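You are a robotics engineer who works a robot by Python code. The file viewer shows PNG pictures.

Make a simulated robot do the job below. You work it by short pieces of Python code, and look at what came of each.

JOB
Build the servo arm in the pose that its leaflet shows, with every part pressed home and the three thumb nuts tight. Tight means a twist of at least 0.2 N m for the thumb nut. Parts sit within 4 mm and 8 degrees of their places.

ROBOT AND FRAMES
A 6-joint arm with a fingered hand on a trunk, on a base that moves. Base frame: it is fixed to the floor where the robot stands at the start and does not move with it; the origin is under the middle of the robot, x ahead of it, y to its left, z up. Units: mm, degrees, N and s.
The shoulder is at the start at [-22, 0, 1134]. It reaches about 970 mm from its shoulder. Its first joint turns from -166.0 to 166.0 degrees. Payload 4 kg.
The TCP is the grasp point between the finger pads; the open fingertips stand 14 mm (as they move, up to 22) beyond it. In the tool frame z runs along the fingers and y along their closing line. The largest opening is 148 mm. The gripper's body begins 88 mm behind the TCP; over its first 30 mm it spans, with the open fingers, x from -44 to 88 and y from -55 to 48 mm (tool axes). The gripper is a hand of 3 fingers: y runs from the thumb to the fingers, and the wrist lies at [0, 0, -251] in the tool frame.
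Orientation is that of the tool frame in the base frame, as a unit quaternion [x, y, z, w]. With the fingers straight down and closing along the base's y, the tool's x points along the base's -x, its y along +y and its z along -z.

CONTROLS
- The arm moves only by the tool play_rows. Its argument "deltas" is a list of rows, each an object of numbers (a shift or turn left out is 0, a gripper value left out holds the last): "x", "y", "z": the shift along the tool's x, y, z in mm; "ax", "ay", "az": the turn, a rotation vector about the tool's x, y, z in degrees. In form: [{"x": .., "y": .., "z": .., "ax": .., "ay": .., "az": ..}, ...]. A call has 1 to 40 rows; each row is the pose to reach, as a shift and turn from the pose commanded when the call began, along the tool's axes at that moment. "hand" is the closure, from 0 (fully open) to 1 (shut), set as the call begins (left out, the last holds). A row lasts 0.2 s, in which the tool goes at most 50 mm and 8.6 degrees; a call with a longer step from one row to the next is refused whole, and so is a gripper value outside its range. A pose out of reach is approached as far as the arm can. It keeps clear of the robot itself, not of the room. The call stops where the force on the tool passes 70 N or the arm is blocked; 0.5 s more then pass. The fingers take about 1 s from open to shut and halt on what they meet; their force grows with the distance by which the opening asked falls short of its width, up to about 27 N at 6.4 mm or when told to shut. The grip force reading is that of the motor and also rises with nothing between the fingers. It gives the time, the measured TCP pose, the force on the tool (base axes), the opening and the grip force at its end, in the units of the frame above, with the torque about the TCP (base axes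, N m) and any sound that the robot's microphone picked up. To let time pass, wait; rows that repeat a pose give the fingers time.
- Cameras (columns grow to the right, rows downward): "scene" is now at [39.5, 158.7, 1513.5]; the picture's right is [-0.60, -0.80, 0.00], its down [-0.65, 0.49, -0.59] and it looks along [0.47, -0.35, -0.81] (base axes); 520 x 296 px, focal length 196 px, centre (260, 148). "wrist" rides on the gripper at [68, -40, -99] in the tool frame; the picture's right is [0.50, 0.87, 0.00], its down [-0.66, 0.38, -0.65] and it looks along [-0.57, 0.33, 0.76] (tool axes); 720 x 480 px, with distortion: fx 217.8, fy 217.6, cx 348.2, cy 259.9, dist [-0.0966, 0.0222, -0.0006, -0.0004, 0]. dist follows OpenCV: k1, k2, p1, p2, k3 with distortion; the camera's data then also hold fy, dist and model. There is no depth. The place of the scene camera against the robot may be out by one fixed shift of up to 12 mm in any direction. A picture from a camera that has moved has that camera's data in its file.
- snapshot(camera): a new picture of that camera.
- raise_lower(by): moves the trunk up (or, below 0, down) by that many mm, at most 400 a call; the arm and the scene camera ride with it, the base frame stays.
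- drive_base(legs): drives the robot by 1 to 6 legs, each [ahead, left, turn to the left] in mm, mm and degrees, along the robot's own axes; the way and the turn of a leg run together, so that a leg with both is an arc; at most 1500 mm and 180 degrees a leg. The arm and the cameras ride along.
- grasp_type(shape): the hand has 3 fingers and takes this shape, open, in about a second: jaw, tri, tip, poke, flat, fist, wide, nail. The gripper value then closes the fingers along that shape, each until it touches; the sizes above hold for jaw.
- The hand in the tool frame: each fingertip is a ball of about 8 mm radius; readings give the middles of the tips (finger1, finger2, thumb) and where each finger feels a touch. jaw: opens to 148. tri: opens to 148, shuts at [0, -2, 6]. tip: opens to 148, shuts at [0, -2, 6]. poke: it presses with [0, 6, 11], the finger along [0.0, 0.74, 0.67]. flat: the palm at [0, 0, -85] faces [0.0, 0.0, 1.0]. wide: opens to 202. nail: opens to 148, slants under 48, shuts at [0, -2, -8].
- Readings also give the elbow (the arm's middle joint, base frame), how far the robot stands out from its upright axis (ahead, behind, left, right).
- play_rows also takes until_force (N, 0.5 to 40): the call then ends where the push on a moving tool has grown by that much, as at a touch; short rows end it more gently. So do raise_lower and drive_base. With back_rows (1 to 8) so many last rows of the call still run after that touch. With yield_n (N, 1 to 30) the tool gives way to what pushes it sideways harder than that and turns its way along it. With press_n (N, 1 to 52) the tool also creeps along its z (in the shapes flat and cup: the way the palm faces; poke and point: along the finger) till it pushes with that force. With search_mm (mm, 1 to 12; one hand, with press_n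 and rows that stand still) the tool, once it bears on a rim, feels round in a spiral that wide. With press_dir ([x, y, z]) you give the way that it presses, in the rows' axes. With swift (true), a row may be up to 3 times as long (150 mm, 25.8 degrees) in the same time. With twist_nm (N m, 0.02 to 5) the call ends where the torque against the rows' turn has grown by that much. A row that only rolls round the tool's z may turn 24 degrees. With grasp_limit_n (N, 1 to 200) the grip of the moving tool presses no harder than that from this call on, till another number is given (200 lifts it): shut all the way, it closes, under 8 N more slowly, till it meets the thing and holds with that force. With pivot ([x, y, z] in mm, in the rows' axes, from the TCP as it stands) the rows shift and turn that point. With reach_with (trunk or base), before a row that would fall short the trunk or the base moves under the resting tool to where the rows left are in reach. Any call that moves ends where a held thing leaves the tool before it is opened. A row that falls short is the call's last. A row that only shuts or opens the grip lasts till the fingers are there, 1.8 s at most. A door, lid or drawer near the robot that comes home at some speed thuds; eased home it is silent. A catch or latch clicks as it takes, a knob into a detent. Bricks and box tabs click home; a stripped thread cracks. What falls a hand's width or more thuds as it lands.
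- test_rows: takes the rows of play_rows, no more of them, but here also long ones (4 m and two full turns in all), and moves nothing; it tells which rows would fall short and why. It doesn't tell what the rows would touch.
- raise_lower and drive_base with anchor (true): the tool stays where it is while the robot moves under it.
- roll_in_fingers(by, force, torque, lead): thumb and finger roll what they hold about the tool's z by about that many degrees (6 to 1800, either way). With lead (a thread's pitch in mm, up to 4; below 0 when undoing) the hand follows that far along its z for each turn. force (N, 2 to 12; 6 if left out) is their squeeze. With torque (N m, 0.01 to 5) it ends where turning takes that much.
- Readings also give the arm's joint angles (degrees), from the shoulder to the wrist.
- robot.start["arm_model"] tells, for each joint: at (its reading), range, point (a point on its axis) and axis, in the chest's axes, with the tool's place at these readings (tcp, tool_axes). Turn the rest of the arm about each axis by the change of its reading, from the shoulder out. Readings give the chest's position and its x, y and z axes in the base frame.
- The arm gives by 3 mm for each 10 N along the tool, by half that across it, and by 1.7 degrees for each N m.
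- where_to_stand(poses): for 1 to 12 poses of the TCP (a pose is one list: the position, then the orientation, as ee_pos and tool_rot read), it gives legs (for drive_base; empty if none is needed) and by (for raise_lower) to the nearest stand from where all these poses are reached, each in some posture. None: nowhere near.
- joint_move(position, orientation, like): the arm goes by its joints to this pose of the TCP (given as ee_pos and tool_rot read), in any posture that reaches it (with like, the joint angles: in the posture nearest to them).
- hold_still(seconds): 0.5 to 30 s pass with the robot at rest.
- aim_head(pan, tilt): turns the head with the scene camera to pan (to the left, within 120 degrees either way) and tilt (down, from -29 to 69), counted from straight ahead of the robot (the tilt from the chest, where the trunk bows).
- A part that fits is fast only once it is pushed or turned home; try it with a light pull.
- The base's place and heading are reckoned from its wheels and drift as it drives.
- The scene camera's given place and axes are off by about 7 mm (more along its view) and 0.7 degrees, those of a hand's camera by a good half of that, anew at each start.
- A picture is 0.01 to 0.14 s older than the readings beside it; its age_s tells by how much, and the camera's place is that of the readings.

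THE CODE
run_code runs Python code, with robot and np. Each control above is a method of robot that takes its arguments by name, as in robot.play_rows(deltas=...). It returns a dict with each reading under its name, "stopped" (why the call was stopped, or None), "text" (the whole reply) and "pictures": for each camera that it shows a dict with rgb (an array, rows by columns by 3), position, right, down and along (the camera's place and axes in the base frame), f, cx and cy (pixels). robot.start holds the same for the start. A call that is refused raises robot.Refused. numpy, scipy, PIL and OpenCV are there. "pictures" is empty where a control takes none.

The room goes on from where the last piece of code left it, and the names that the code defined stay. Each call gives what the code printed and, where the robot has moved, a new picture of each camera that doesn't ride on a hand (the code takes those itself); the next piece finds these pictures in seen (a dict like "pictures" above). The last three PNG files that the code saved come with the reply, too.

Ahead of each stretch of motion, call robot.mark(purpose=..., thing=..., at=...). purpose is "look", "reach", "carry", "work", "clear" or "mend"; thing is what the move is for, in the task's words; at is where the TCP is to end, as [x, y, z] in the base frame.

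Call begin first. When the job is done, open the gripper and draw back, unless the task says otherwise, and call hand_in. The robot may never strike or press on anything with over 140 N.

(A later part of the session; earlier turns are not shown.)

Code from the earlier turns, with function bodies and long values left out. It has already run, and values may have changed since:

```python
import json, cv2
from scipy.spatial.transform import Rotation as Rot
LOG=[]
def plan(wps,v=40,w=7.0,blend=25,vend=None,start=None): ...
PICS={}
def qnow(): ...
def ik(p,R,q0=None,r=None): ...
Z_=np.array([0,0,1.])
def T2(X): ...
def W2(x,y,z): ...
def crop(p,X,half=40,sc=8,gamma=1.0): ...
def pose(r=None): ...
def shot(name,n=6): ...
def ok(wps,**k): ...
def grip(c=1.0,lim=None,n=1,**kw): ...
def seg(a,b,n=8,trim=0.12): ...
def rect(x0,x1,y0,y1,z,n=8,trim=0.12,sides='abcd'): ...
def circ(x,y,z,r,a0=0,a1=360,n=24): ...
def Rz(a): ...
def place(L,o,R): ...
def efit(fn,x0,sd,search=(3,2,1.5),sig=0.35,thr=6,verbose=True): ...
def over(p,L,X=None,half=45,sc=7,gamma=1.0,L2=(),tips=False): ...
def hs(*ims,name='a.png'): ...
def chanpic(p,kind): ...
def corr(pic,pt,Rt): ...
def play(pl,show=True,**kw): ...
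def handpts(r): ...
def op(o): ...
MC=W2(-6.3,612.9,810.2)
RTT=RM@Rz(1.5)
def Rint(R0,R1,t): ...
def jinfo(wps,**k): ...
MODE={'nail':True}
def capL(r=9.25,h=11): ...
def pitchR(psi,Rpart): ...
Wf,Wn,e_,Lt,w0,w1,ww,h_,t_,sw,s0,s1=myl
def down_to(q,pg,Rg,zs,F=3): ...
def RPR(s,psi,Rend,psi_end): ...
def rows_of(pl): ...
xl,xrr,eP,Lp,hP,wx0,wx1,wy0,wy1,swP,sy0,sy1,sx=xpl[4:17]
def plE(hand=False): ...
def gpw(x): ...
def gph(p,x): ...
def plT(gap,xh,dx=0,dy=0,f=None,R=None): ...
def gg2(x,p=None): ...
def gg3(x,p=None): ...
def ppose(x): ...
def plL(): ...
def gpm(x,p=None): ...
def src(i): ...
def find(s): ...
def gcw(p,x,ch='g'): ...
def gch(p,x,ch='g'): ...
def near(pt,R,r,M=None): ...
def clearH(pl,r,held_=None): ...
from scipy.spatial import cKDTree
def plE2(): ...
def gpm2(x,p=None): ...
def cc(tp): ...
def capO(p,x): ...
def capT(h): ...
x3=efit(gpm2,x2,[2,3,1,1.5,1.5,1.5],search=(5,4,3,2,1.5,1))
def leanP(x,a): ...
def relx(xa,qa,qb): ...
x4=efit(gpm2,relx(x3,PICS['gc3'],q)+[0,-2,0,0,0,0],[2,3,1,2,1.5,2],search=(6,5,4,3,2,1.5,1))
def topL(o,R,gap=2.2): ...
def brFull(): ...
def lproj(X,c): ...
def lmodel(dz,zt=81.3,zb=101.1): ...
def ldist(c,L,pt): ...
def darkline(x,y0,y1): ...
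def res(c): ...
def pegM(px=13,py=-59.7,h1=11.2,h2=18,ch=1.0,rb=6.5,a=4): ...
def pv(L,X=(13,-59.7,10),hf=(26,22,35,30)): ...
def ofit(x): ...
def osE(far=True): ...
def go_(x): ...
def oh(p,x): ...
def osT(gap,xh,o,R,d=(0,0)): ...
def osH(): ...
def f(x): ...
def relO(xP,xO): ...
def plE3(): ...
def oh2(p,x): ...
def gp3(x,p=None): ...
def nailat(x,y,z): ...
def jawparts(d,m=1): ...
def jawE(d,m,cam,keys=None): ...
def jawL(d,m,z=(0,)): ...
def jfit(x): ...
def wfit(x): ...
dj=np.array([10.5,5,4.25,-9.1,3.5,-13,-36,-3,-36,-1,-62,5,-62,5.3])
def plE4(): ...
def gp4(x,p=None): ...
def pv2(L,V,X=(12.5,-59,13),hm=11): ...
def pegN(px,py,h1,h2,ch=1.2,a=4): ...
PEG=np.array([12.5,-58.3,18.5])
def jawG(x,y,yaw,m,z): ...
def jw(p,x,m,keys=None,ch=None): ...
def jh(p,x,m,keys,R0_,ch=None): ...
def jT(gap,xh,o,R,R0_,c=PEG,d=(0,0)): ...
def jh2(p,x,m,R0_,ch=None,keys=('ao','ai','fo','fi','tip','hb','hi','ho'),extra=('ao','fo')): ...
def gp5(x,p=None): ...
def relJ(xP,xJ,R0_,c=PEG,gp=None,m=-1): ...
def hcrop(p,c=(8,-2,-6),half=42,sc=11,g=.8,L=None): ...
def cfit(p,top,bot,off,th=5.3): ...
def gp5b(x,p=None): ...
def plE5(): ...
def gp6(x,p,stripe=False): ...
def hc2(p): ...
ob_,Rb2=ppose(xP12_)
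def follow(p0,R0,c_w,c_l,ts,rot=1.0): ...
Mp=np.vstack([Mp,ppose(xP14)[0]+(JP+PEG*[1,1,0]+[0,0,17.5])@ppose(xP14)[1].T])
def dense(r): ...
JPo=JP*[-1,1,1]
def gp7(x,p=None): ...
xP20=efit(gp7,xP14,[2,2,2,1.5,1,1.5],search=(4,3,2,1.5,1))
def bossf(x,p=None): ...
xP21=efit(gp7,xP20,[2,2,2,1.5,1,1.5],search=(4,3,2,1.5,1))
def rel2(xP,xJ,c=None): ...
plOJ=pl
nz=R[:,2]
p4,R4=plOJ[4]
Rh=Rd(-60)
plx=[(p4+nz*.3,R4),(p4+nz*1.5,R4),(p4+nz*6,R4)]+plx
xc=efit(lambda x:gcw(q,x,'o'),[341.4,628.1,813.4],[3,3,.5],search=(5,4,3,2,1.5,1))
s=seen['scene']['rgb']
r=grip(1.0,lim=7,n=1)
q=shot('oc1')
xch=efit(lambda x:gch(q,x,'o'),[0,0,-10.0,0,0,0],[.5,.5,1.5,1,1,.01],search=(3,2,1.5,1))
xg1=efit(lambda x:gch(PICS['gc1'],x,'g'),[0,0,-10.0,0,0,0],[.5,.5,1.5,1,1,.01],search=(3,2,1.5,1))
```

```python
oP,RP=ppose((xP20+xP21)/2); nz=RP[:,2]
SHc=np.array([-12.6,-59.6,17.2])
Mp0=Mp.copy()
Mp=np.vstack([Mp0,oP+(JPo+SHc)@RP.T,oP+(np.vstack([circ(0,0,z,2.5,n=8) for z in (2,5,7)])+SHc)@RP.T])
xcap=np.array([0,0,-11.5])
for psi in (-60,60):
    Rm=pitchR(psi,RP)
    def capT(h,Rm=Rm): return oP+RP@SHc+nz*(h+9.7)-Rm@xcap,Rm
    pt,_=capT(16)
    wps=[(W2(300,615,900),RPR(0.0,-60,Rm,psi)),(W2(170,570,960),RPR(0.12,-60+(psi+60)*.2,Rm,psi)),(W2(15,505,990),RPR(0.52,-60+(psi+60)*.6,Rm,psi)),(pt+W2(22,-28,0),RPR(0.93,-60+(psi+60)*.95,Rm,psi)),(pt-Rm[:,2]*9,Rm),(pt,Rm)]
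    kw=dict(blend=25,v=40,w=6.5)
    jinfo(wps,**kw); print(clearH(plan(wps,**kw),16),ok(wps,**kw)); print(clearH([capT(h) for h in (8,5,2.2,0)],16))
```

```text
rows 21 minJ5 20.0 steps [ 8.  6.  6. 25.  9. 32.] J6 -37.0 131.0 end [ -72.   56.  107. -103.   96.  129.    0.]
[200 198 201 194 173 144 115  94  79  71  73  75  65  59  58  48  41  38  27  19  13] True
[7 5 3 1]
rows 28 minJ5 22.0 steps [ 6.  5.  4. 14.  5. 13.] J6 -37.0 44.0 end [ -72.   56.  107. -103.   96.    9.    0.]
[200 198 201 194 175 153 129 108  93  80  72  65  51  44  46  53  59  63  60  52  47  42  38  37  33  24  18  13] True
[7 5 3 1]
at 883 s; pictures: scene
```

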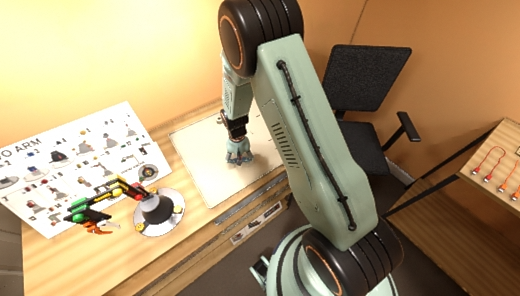

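```python
print([(r_['opening'],r_['fingertips'][2][2]) for r_ in LOG if r_.get('shape')=='nail' and 28<r_['opening']<90 and r_['grip_force']<.5])
for L in LOG:
    if 'snap' in L['text'] and L['opening']>40: print(L['time_s'],L['shape'],L['opening'],L['grip_force'],L['fingertips'],L.get('touch'),L['wrist_force'],L['joint angles'])
def pinchP(th,o,R,zc=4.4,off=18.0,depth=5.7,side=1):
    a=np.array([np.sin(np.radians(th)),-np.cos(np.radians(th)),0]); t=side*np.array([-np.cos(np.radians(th)),-np.sin(np.radians(th)),0])
    Rl=np.c_[np.cross(-t,a),-t,a]; c=np.array([SHc[0],SHc[1],zc])
    return o+R@(c+t*off-a*depth),R@Rl
ML=(Mp-oP)@RP
keep=np.linalg.norm(ML[:,:2]-SHc[:2],axis=1)>11
tree=cKDTree(Mp[keep]); MODE['nail']=False
for th in (0,20,35,45,60,75,90):
    p_,R_=pinchP(th,oP,RP); out=[]
    for r_ in (48,35):
        H=handpts(r_); n=len(H)//3
        d=tree.query(p_+H@R_.T)[0]; out.append([int(d[i*n:(i+1)*n].min()) for i in range(3)])
    qq=qnow(); qq[:6]=[-60,30,110,-20,40,145]; qq,e=ik(p_,R_,qq)
    print(th,out,np.round(qq),round(e,1),T2(p_).round())
MODE['nail']=True
```

```text
[(61.3, 5.0), (47.0, -7.8), (46.2, -8.6), (38.1, -8.1), (45.0, -2.6), (40.6, -8.4), (47.6, -8.8), (68.0, 3.1), (68.0, 3.1), (68.0, 3.1), (68.0, 3.1), (40.9, -7.6), (41.2, -9.5), (47.7, -7.9), (40.7, -9.0), (29.0, -7.8), (80.1, 6.1), (80.1, 6.1), (49.1, -7.6), (33.9, -8.1), (34.5, -8.1)]
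437.6 tip 45.1 14.1 [[22.1, 11.9, 4.4], [-22.9, 14.4, 3.9], [0.1, -26.0, 3.2]] [[22.3, 16.3, 12.1], [-24.8, 14.7, 8.9], [-1.7, -27.3, 9.9]] [-2.5, 0.9, 5.0] [-35.1, 35.1, 0.0, 99.9, -7.0, 38.6, -15.1]
663.4 nail 40.7 0.1 [[25.0, 13.9, -8.4], [-24.0, 14.0, -8.2], [0.2, -27.9, -9.0]] None [0.4, -0.3, 0.5] [-68.7, 41.0, 0.0, 130.2, -106.2, 97.7, 78.1]
743.2 tip 52.2 15.9 [[31.6, 15.8, 4.7], [-26.1, 13.7, 4.8], [-0.5, -33.0, 6.2]] [[28.0, 11.9, 5.1], [-22.0, 11.1, 5.3], [1.9, -28.8, 5.7]] [-2.8, 1.4, 0.4] [-67.3, 42.1, 0.0, 113.1, -106.4, 84.3, 94.7]
779.7 nail 49.1 0.2 [[29.8, 19.2, -8.8], [-30.7, 19.0, -8.3], [-0.8, -31.1, -7.6]] [[23.9, 20.9, -0.7], [-24.3, 20.7, -1.2], None] [0.8, 0.2, -1.5] [-47.1, 33.0, 0.0, 75.4, -5.6, 66.9, 145.4]
0 [[9, 22, 49], [2, 13, 36]] [-50.  39.  77. -11.  63. 152.] 0.0 [-137.  582.  989.]
20 [[7, 22, 45], [4, 13, 32]] [-54.  54.  53. -19.  90. 155.] 0.0 [-138.  583.  982.]
35 [[15, 22, 35], [5, 13, 25]] [-55.  74.  20. -27. 117. 150.] 0.0 [-136.  583.  977.]
45 [[16, 22, 29], [5, 13, 18]] [-56.  80.  12. -33. 125. 146.] 20.5 [-135.  582.  974.]
60 [[17, 22, 23], [5, 13, 11]] [-57.  84.  12. -42. 132. 142.] 48.9 [-132.  582.  971.]
75 [[16, 22, 10], [6, 13, 9]] [-58.  88.  12. -54. 140. 135.] 70.7 [-128.  582.  968.]
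90 [[17, 22, 2], [7, 13, 1]] [-57.  93.  12. -70. 146. 123.] 84.0 [-123.  581.  966.]
at 883 s; pictures: none, as the robot has not moved
```

```python
def jrows(pl,q0=None):
    qq=qnow() if q0 is None else q0; J=[qq]
    for a,b in pl:
        qq,e=ik(a,b,qq); J.append(qq)
    return np.array(J)
def retime(wps,jm=15,start=None,**kw):
    k=dict(kw); n=5; k['v']=kw['v']/n; k['w']=kw['w']/n
    base=plan(wps,start=start,**kw); p0,R0=start or pose(); full=[(p0,R0)]+base; D=[]
    for (a,b),(c,d) in zip(full[:-1],full[1:]):
        for t in np.arange(1,n+1)/n: D.append((a+(c-a)*t,Rint(b,d,t)))
    J=jrows(D); st=np.maximum(np.abs(np.diff(J[:,:6],axis=0)).max(1)/jm,1/n)
    from scipy.ndimage import maximum_filter1d,uniform_filter1d
    st=uniform_filter1d(maximum_filter1d(st,5),5); cs=np.r_[0,np.cumsum(st)]; N=int(np.ceil(cs[-1])); D=[(p0,R0)]+D; out=[]
    for s in np.arange(1,N+1)/N*cs[-1]:
        u=np.interp(s,cs,np.arange(len(cs))); i=min(int(u),len(D)-2); t=u-i
        out.append((D[i][0]+(D[i+1][0]-D[i][0])*t,Rint(D[i][1],D[i+1][1],t)))
    return out
psi=-60; Rm=pitchR(psi,RP)
def capT(h,o=None,R=None):
    o=oP if o is None else o; R=RP if R is None else R; Rm=pitchR(psi,R); return o+R@(SHc+[0,0,h+9.7])-Rm@xcap,Rm
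pt,_=capT(16)
wps=[(W2(338,627,835),Rh),(W2(300,612,900),RPR(0.02,-60,Rm,psi)),(W2(170,565,955),RPR(0.2,-60,Rm,psi)),(W2(15,505,990),RPR(0.56,-60,Rm,psi)),(pt+W2(22,-28,0),RPR(0.93,-60,Rm,psi)),(pt-Rm[:,2]*9,Rm),(pt,Rm)]
kw=dict(blend=22,v=38,w=6.5)
plx=retime(wps,jm=16,**kw); J=jrows(plx); print(len(plx),np.abs(np.diff(J[:,:6],axis=0)).max(0).round(),np.abs(J[:,4]).min())
cl=clearH(plx,16); print(cl,[round(T2(a)[2]) for a,b in plx]); print(robot.test_rows(deltas=rows_of(plx))['text'][:200])
assert cl.min()>10 and len(plx)<=40
robot.mark(purpose='carry',thing='orange cap',at=[float(v) for v in capT(2)[0]])
r=play(plx,grasp_limit_n=9)
q=shot('oc2')
hs(over(q,capO(q,np.r_[xcap,0,0,0])+place(plL()[:12],oP,RP)+place(jawL(dj,1),oP+RP@SHc,RP)+place(jawL(dj,-1),oP+RP@(PEG-[0,0,.8]),RP),X=oP+RP@[0,-58,10],half=120,sc=4,gamma=.7),crop(q,oP+RP@[0,-58,10],120,4,.7)[0])
```

```text
25 [ 8.  6.  6. 12.  9. 15.] 15.406118791398693
[204 205 203 198 180 163 144 128 116 106  99  92  84  77  78  75  65  60  54  44  38  31  22  18  13] [818, 845, 876, 902, 917, 929, 938, 946, 951, 956, 960, 963, 967, 972, 979, 985, 989, 988, 987, 986, 985, 984, 983, 983, 984]
every row is in reach
fingertips at the last pose, as now bent (base frame): [[559.0, 66.0, 981.0], [553.0, 45.0, 996.0], [554.0, 43.0, 971.0]]
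t 888.7 bench [-123.23  552.92  983.3 ] off [-0.96 -0.49 -0.23] [ 0.03  0.17 -0.26] F [-0.79 -0.1   0.  ] T [-0.01  0.01  0.  ] open 15.1 gf 8.8
    fingertips: [[12.8, 6.9, -8.8], [-11.9, 5.7, -9.5], [-0.8, -14.5, -9.1]]
    touch: [[8.6, 4.3, -9.1], [-7.2, 4.1, -8.9], [0.3, -9.5, -9.4]]
    joint angles: [-72.1, 56.1, 0.0, 106.7, -102.9, 95.6, 129.3]
at 889 s; pictures: scene, a.png
```

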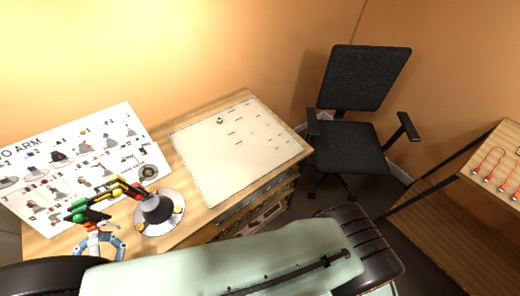

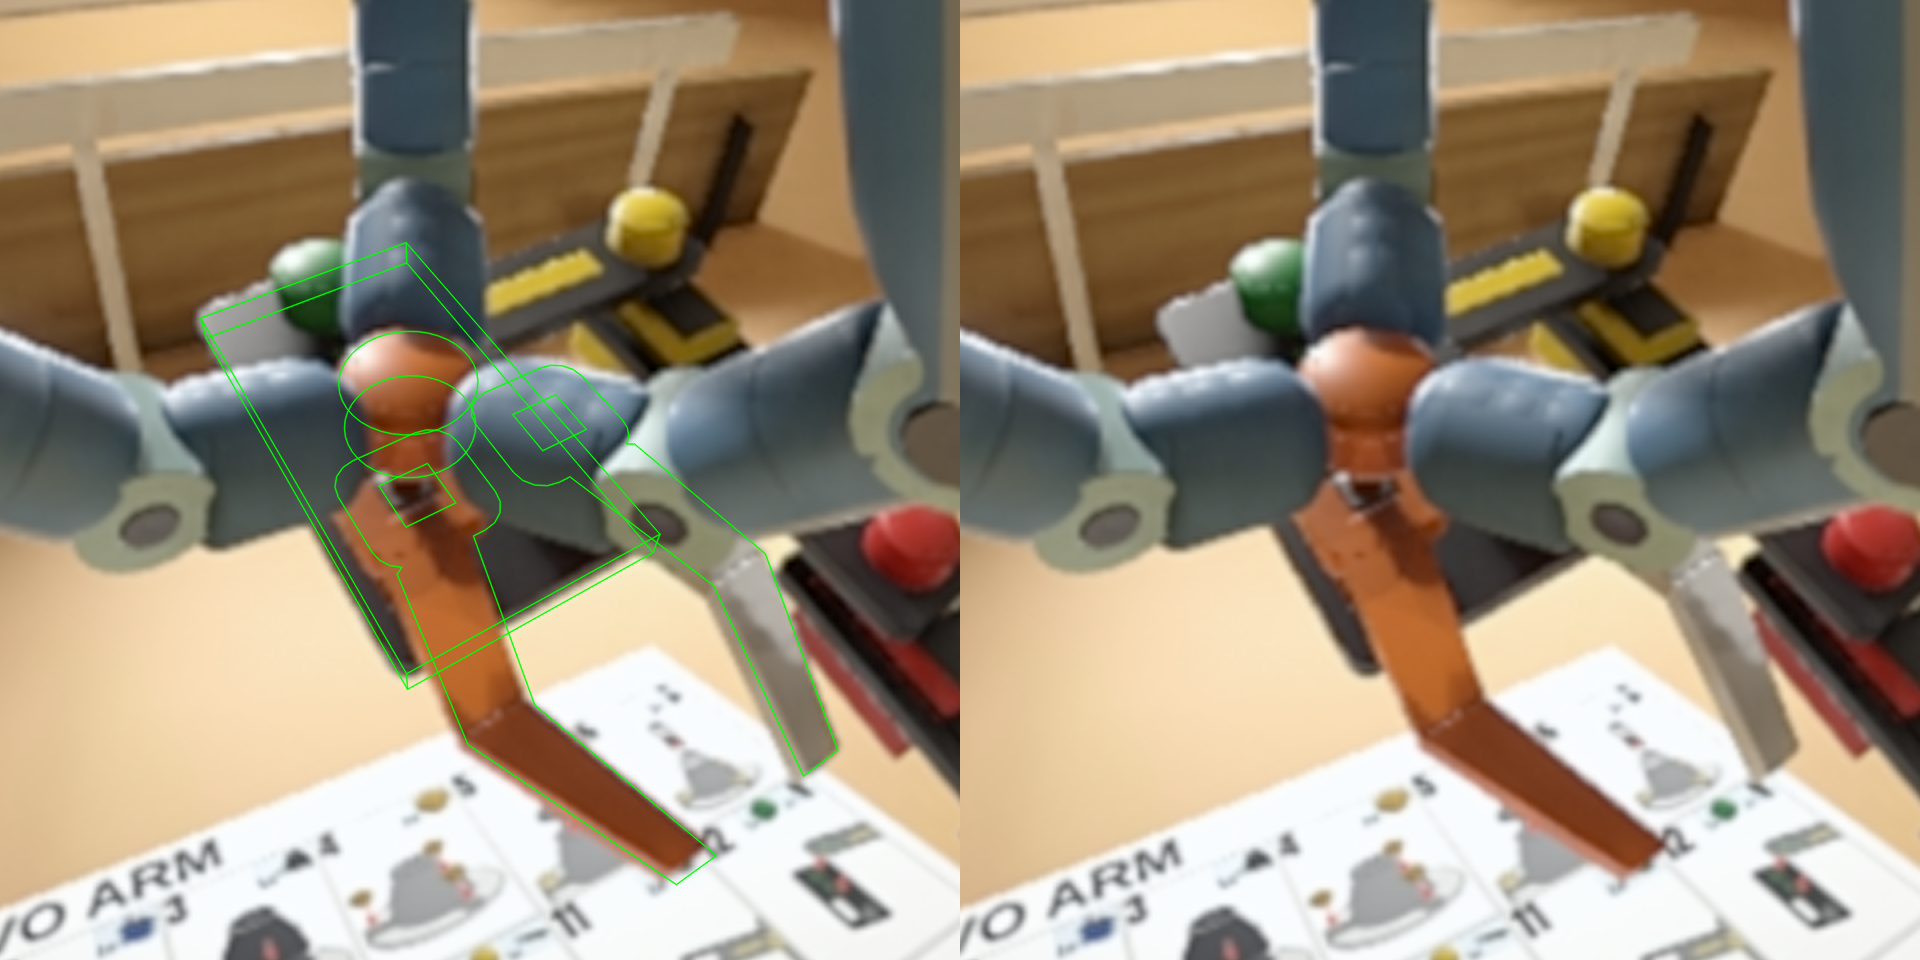

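```python
def gp8(x,p=None):
    p=q if p is None else p
    o,R=ppose(x); oy=o+R@[88.25,0,-17.2]; Ry=R@Rz(90)
    E=[seg((xl,-73,-5.7),(xl,-56,-5.7),8,0),seg((xl,-2,-5.7),(xl,8,-5.7),4,0),seg((-20,eP,-.3),(-12,eP,-.3),4,0),seg((-2,-Lp,-5.7),(12,-Lp,-5.7),6,0)]
    return [(p,place(E,o,R)),(chanpic(p,'y'),place([seg((-sw,s0+2,.2),(-sw,s1-16,.2),8,0),seg((sw,s0+2,.2),(sw,s1-16,.2),8,0),seg((-3,s0,.2),(3,s0,.2),4,0)],oy,Ry))]
def oj_(x,d,p=None,keys=('ao','ai','fo','fi','tip')):
    p=q if p is None else p
    o,R=ppose(x); oj=o+R@(SHc+[d[0],d[1],d[2]]); Rj=R@Rot.from_rotvec(np.radians(d[3:6])).as_matrix()
    return [(p,place(jawE(dj,1,Rj.T@(p['position']-oj),keys)+[seg((-3.5,-4.25,0),(3.5,-4.25,0),4,0),seg((-4.25,-3.5,0),(-4.25,2.5,0),4,0)][:0],oj,Rj))]
x0=(xP20+xP21)/2
xP23=efit(gp8,x0,[2,1.5,2,.7,.7,.7],search=(4,3,2,1.5,1))
o,R=ppose(xP23); print(RTT.T@(o-MC),Rot.from_matrix(RTT.T@R).as_euler('xyz',degrees=True),'shaft shift',RP.T@(o+R@SHc-oP)-SHc, RP.T@(q['position']-oP))
dJ=efit(lambda d:oj_(xP23,d),np.zeros(6),[1,1,.3,.5,.5,2],search=(3,2,1.5,1))
xch2=efit(lambda x:gch(q,x,'o'),xch,[.5,.5,1.5,1,1,.01],search=(2,1.5,1))
tp=np.array(q['tips']); print('tips centre',cc(tp),cc(np.array(PICS['gc2']['tips'])))
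for xc_ in (xcap,xch2[:3]): print('cap rel',R.T@(q['tcp']+q['R']@xc_-o)-SHc-[0,0,9.7])
hs(over(q,sum([l for _,l in gp8(xP23)+oj_(xP23,dJ)],[]),X=oP+RP@[0,-58,10],half=120,sc=4,gamma=.7),over(q,capO(q,xch2),X=oP+RP@(SHc+[0,0,8]),half=32,sc=15,gamma=.7,L2=place(rect(-4.25,4.25,-4.25,4.25,0,2,0)+[circ(0,0,0,2.7)],o+R@(SHc+dJ[:3]),R)))
```

```text
fit [-2.66 -2.87 -2.51 -0.68 -1.23  1.35] +- [0.18 0.42 0.32 0.34 0.11 0.18] n 41 / 42 rms px 0.13
[-102.51  -43.18  235.18] [92.09 -4.71 -0.83] shaft shift [-0.46  0.45  2.7 ] [ -47.75 -125.74  125.7 ]
fit [-0.73  0.71 -0.05  0.11 -0.05  0.19] +- [0.14 0.13 0.29 0.47 0.48 0.32] n 29 / 43 rms px 0.24
fit [  0.72  -0.64 -12.42  -0.36  -0.37   0.  ] +- [0.26 0.17 0.38 0.98 0.97 0.01] n 22 / 28 rms px 0.23
tips centre [ 0.78 -0.48] [-0.38 -0.51]
cap rel [-0.73 -0.2  13.88]
cap rel [-1.06 -1.11 14.79]
at 889 s; pictures: a.png
```

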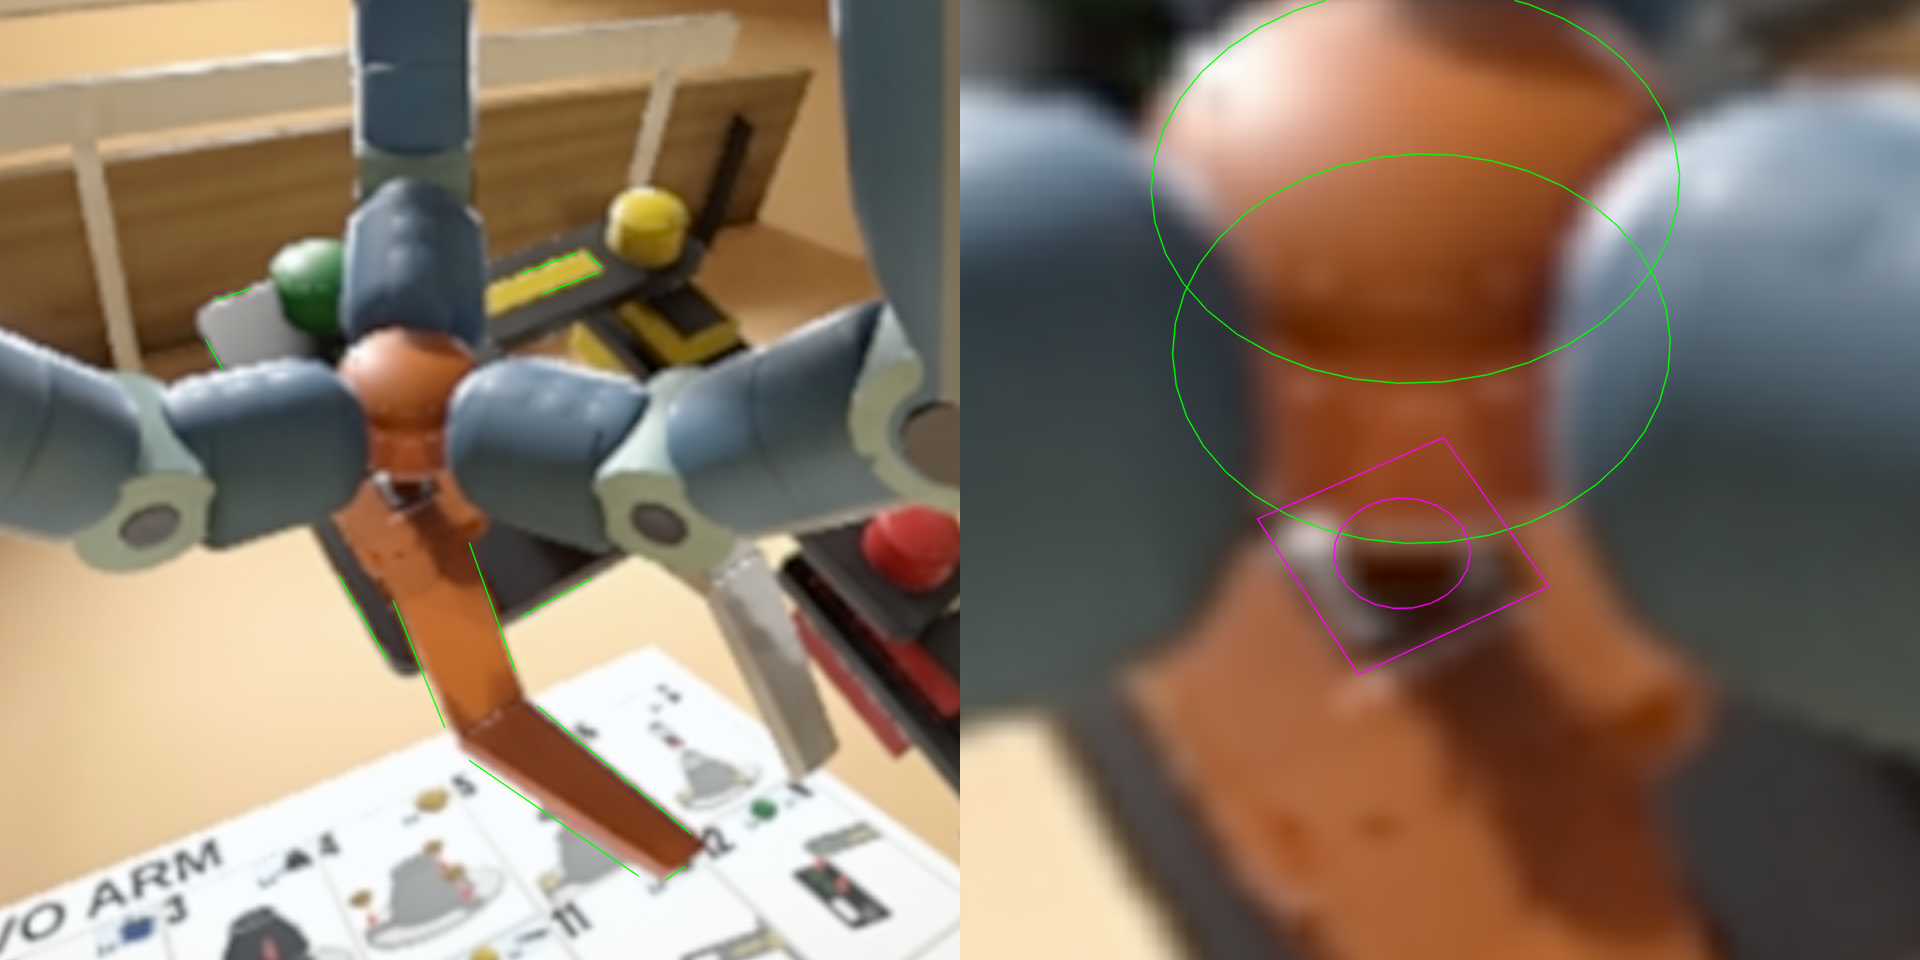

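```python
o,R=ppose(xP23); SHn=SHc+[-.9,.15,0]; xcap=np.array([.7,-.6,-12.3])
Rq_=q['R']
def capT2(h): 
    Rm=Rint(Rq_,pitchR(psi,R),.5); return o+R@(SHn+[0,0,h+9.7])-Rm@xcap,Rm
P=[corr(q,*capT2(h)) for h in (12.5,10,8,6.5,5.2,4,3)]
p0,R0=pose(); print([T2(a-p0).round(1) for a,b in P])
r=play(P,until_force=2.5)
q=shot('oc3')
xP24=efit(gp8,xP23,[2,1.5,2,.7,.7,.7],search=(4,3,2,1.5,1))
o3,R3=ppose(xP24); print(RTT.T@(o3-MC),Rot.from_matrix(RTT.T@R3).as_euler('xyz',degrees=True),'shaft shift',R.T@(o3+R3@SHc-o)-SHc)
xch3=efit(lambda x:gch(q,x,'o'),xch2,[.5,.5,1.5,1,1,.01],search=(2,1.5,1))
print('cap rel',R3.T@(q['tcp']+q['R']@xcap-o3)-SHn-[0,0,9.7])
hs(over(q,sum([l for _,l in gp8(xP24)+oj_(xP24,dJ)],[]),X=oP+RP@[0,-58,10],half=120,sc=4,gamma=.7),over(q,capO(q,xch3),X=oP+RP@(SHc+[0,0,8]),half=32,sc=15,gamma=.7))
```

```text
[array([0.1, 2.1, 1.3]), array([0.4, 4.6, 1.4]), array([0.6, 6.6, 1.5]), array([0.7, 8.1, 1.5]), array([0.8, 9.4, 1.6]), array([ 1. , 10.6,  1.6]), array([ 1.1, 11.6,  1.6])]
t 890.9 bench [-122.57  563.43  985.08] off [-1.11 -0.76  0.68] [0.   0.19 0.07] F [-0.62 -1.39  0.6 ] T [-0.03  0.01 -0.02] open 15.2 gf 8.3
    fingertips: [[12.5, 6.6, -9.1], [-11.9, 5.7, -9.5], [-0.8, -14.5, -9.1]]
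    touch: [[7.8, 3.5, -7.7], [-7.2, 3.8, -9.0], [-0.6, -9.0, -9.5]]
    joint angles: [-70.7, 55.6, 0.0, 107.3, -105.3, 94.9, 129.4]
    stopped in row 7: the force on the tool changed by as much as was asked; the commanded pose now lies on the row's line, as far along as the tool got
fit [-3.04 -0.43 -2.37 -1.72 -1.46  1.1 ] +- [0.2  0.41 0.35 0.34 0.12 0.17] n 41 / 42 rms px 0.16
[-102.89  -40.74  235.32] [91.06 -4.98 -0.99] shaft shift [-0.17  0.35 -1.39]
fit [  1.53  -0.42 -13.49  -0.8   -0.17  -0.  ] +- [0.28 0.19 0.36 0.97 0.97 0.01] n 17 / 28 rms px 0.2
cap rel [ 0.16 -0.26  4.83]
at 891 s; pictures: scene, a.png
```

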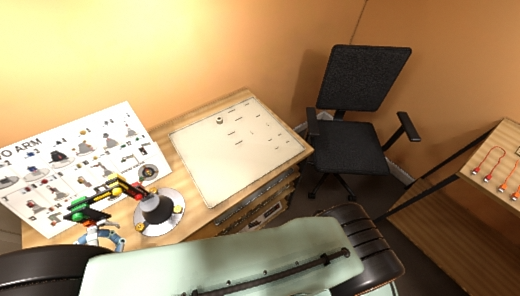

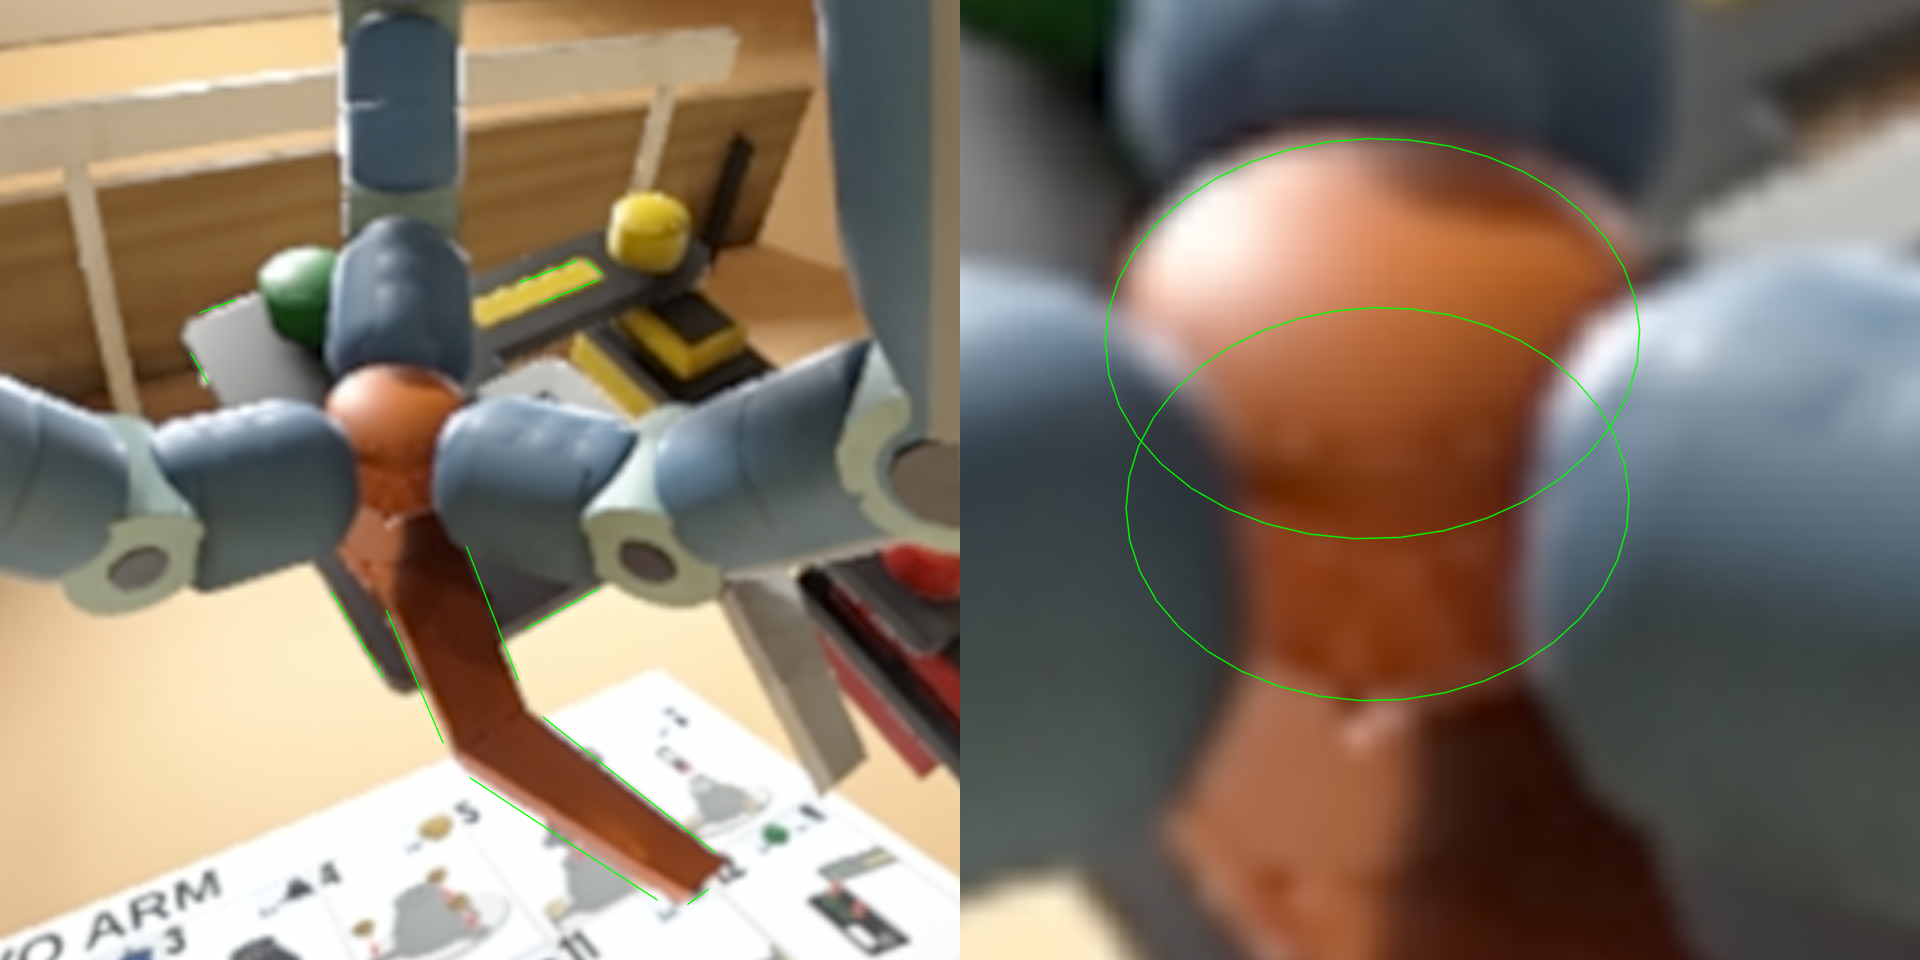

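```python
for L in LOG:
    if 755<L['time_s']<781: print(L['time_s'],T2(np.array(L['ee_pos'])).round(1),T2(np.array(L['wrist_force'])).round(1),L['stopped'] and L['stopped'][:30],L.get('touch'))
xg=np.array([-.8,0,-12.3])
for k,x in (('gc3',x3),('gc4',x4)):
    p=PICS[k]; o_,R_=ppose(x); print(k,R_.T@(p['tcp']+p['R']@xg-o_)-[0,0,9.7])
X=q['tcp']+q['R']@[.7,-.6,-2]
def enh(p,X):
    a=crop(p,X,20,24,1)[0].astype(np.float32); g=a.mean(2); lo,hi=np.percentile(g,[1,85]); return (np.clip((a-lo*.5)/(hi*1.5-lo*.5),0,1)**.8*255).astype(np.uint8)
hs(enh(PICS['oc2'],PICS['oc2']['tcp']+PICS['oc2']['R']@[.7,-.6,4]),enh(q,q['tcp']+q['R']@[.7,-.6,4]))
```

```text
755.8 [264.7 865.8 805.3] [ 0.3 -0.4 -0.1] stopped in row 10: the force o [None, [-15.6, 8.5, 0.1], None]
756.5 [264.7 865.8 805.6] [-0.3  1.2  0.7] None [[9.0, 4.8, -6.4], [-8.8, 4.8, -5.1], [-0.5, -9.7, -7.2]]
761.9 [-111.3  566.3 1046.3] [0.3 0.8 0. ] None [[7.7, 2.7, -9.8], [-7.7, 3.4, -9.5], [-1.4, -9.6, -9.7]]
763.7 [-110.4  580.2 1047.5] [-0.8  0.2 -0.9] None [[8.4, 3.2, -8.7], [-8.3, 3.2, -9.4], [-1.3, -9.7, -8.5]]
766.8 [-110.2  598.1 1051.8] [-0.6 -2.8  0.8] None [[6.6, 2.9, -10.6], [-9.1, 3.7, -10.2], [-1.0, -11.9, -8.3]]
768.1 [-111.   584.4 1047.3] [ 0.4 -1.1 -1.3] None [[7.5, 3.6, -9.9], [-7.4, 2.6, -9.3], [-0.7, -10.4, -8.4]]
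769.6 [-112.2  554.4 1045.2] [ 0.1  0.6 -0.3] None None
775.3 [-126.6  597.7 1088.1] [0.5 0.7 0.4] None None
777.2 [-127.1  595.5 1052.7] [ 0.6  0.3 -0.7] None None
779.7 [-127.2  595.9 1052.2] [-0.3  0.8 -1.5] None [[23.9, 20.9, -0.7], [-24.3, 20.7, -1.2], None]
780.6 [-127.2  595.5 1052.8] [-0.3  0.9 -0.4] None None
gc3 [0.35 0.1  3.64]
gc4 [ 0.13  0.23 -1.79]
at 891 s; pictures: a.png
```

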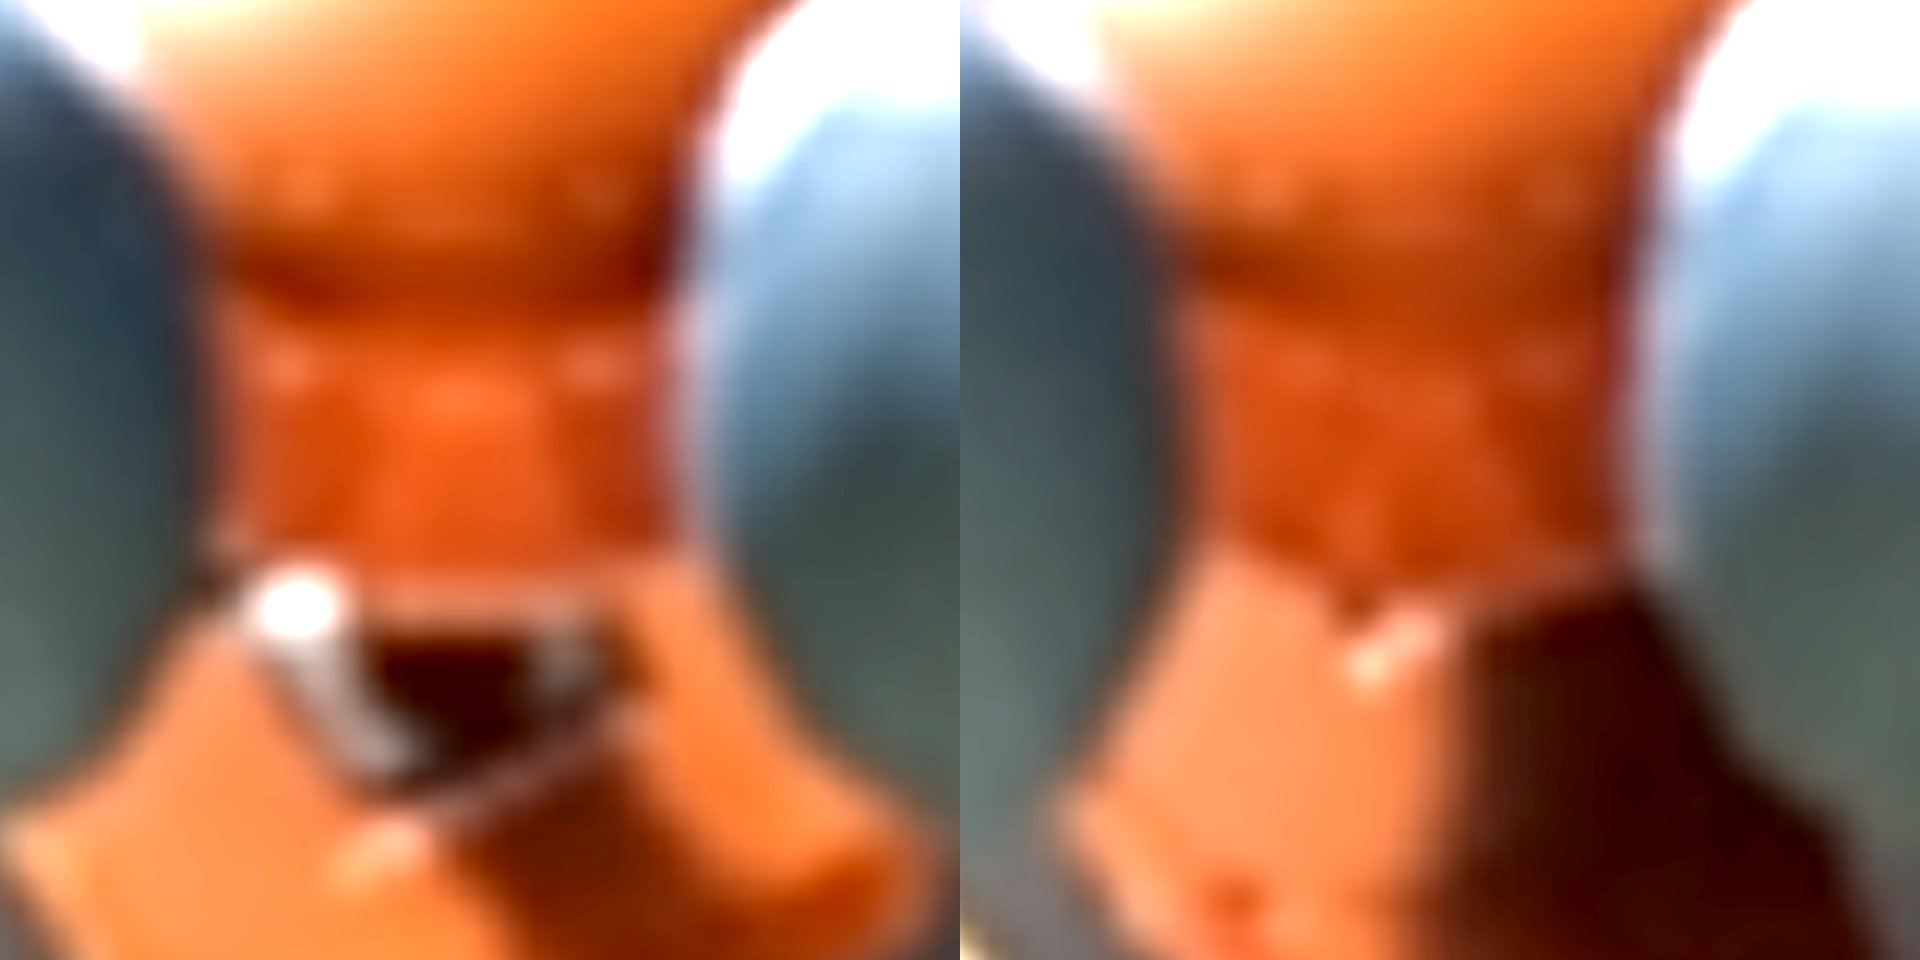

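```python
p0,R0=pose(); ax=-R3[:,2]; lat=R3@[-.15,-.1,0]
pl=[(p0+lat+ax*s,R0) for s in (1.0,2.0)]
cw=pl[-1][0]+R0@[.7,-.6,-4]
pl+=follow(pl[-1][0],R0,cw,SHc,(.15,.32,.5,.66,.8,.92,1.0)); pe,Re=pl[-1]; ax2=-Rb2[:,2]
pl+=[(pe+ax2*s+Z_*0.1*s,Re) for s in (1,2,3,4,5)]
plOC=pl; pS,RS0=p0,R0
robot.mark(purpose='work',thing='orange cap',at=[float(v) for v in pe])
r=play(pl,until_force=3.5)
q=shot('oc4')
xP25=efit(gp8,relx(xP24,PICS['oc3'],q)+[0,-2,0,0,0,0],[2,3,2,1.5,1,1],search=(6,5,4,3,2,1.5,1))
o4,R4_=ppose(xP25); print(RTT.T@(o4-MC),Rot.from_matrix(RTT.T@R4_).as_euler('xyz',degrees=True))
xch4=efit(lambda x:gch(q,x,'o'),xch2,[.5,.5,1.5,1,1,.01],search=(2,1.5,1))
print('cap rel',R4_.T@(q['tcp']+q['R']@xcap-o4)-SHn-[0,0,9.7])
hs(over(q,sum([l for _,l in gp8(xP25)+oj_(xP25,dJ)],[]),X=o4+R4_@[0,-58,10],half=120,sc=4,gamma=.7),enh(q,q['tcp']+q['R']@[.7,-.6,4]))
```

```text
t 894.5 bench [-122.18  576.62  989.96] off [-0.66 -1.17  0.52] [ 0.   -0.06 -0.08] F [ 0.35 -2.68  0.6 ] T [ 0.02 -0.01 -0.02] open 15.5 gf 9.1
    fingertips: [[13.6, 6.9, -8.5], [-11.9, 5.7, -9.5], [-0.3, -14.7, -9.4]]
    touch: [[7.6, 4.9, -7.5], [-8.4, 3.9, -7.9], [0.0, -9.1, -10.0]]
    joint angles: [-69.7, 52.4, 0.0, 107.3, -104.2, 89.7, 125.5]
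    stopped in row 14: the force on the tool changed by as much as was asked; the commanded pose now lies on the row's line, as far along as the tool got
fit [-3.75  9.53  1.16 -5.52 -1.12  0.39] +- [0.19 0.39 0.32 0.35 0.11 0.14] n 39 / 42 rms px 0.09
[-103.61  -30.78  238.85] [87.24 -4.76 -1.43]
fit [  1.25  -0.19 -13.69  -0.43  -0.28  -0.  ] +- [0.23 0.18 0.34 0.97 0.97 0.01] n 22 / 28 rms px 0.2
cap rel [ 0.49 -0.12 -1.78]
at 894 s; pictures: scene, a.png
```

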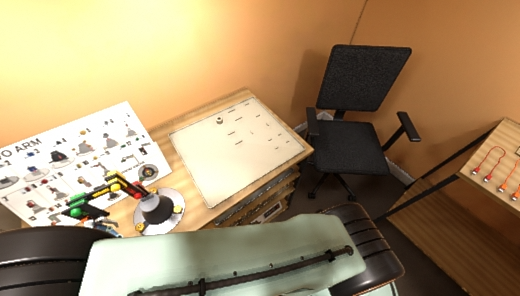

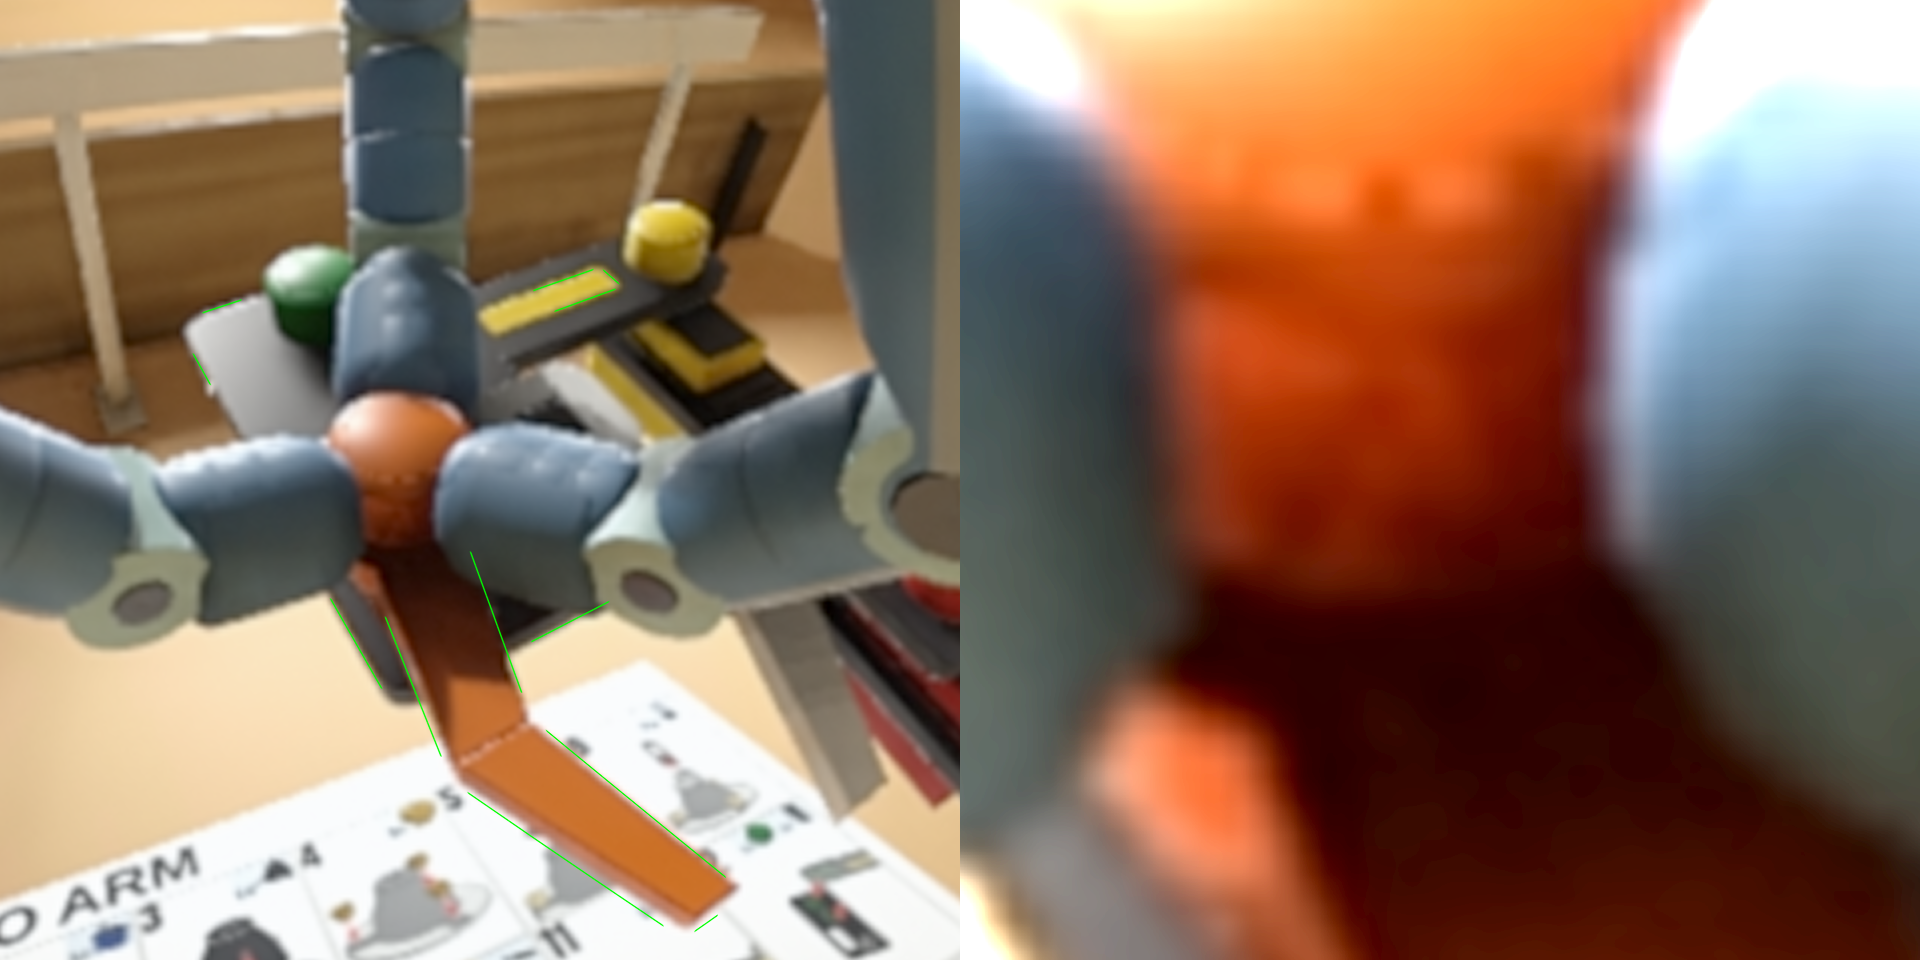

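```python
pB=pS+lat+ax*6.0
back=follow(pB,RS0,pB+RS0@[.7,-.6,-4],SHc,(.8,.55,.3,.1,0))
p_,R_=pose(); print([T2(a-p_).round(1) for a,b in back])
rel=[(pB-ax*s,RS0) for s in (.3,1,4,11,22,33,40)]
robot.mark(purpose='clear',thing='orange cap',at=[float(v) for v in rel[-1][0]])
r=play(back)
r=play(rel,hand=op(30))
q=shot('oc5')
xP26=efit(gp8,xP24,[2,3,2,1.5,1,1],search=(5,4,3,2,1.5,1))
o,R=ppose(xP26); print(RTT.T@(o-MC),Rot.from_matrix(RTT.T@R).as_euler('xyz',degrees=True))
hs(over(q,sum([l for _,l in gp8(xP26)],[])+place(capL(8.9,9.7),o+R@(SHn+[0,0,9.7+2.2]),R),X=o+R@[0,-58,10],half=100,sc=4.8,gamma=.7),crop(q,o+R@(SHn+[0,0,4]),30,16,.7)[0])
```

```text
[array([ 0.1, -0.4, -1.8]), array([ 0.3, -2.7, -2.8]), array([ 0.4, -4.9, -3.8]), array([ 0.5, -6.7, -4.6]), array([ 0.6, -7.6, -5. ])]
t 895.8 bench [-121.83  569.98  984.52] off [-0.86 -0.2   0.12] [ 0.09  0.04 -0.05] F [-1.55 -2.02  1.1 ] T [-0.01 -0.   -0.01] open 15.1 gf 9.1
    fingertips: [[13.6, 6.9, -8.5], [-12.4, 6.8, -9.2], [-0.3, -14.7, -9.4]]
    touch: [[8.8, 4.9, -8.9], [-7.8, 4.8, -7.4], [0.4, -7.9, -9.8]]
    joint angles: [-69.9, 55.8, 0.0, 106.9, -106.0, 94.8, 129.1]
t 898.4 bench [-125.96  530.06  984.2 ] off [-0.81 -0.35  0.54] [ 0.02  0.14 -0.02] F [-0.53  0.23  0.4 ] T [-0.02 -0.    0.  ] open 31.0 gf 0.0
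    fingertips: [[20.6, 11.8, -8.3], [-19.2, 12.5, -8.7], [0.5, -23.0, -8.3]]
    joint angles: [-74.7, 56.0, 0.0, 108.2, -101.3, 96.4, 130.4]
fit [-2.78 -3.58 -2.7  -1.2  -1.35  1.72] +- [0.29 0.61 0.44 0.57 0.15 0.2 ] n 39 / 42 rms px 0.11
[-102.63  -43.89  234.98] [91.57 -4.85 -0.41]
at 898 s; pictures: scene, a.png
```

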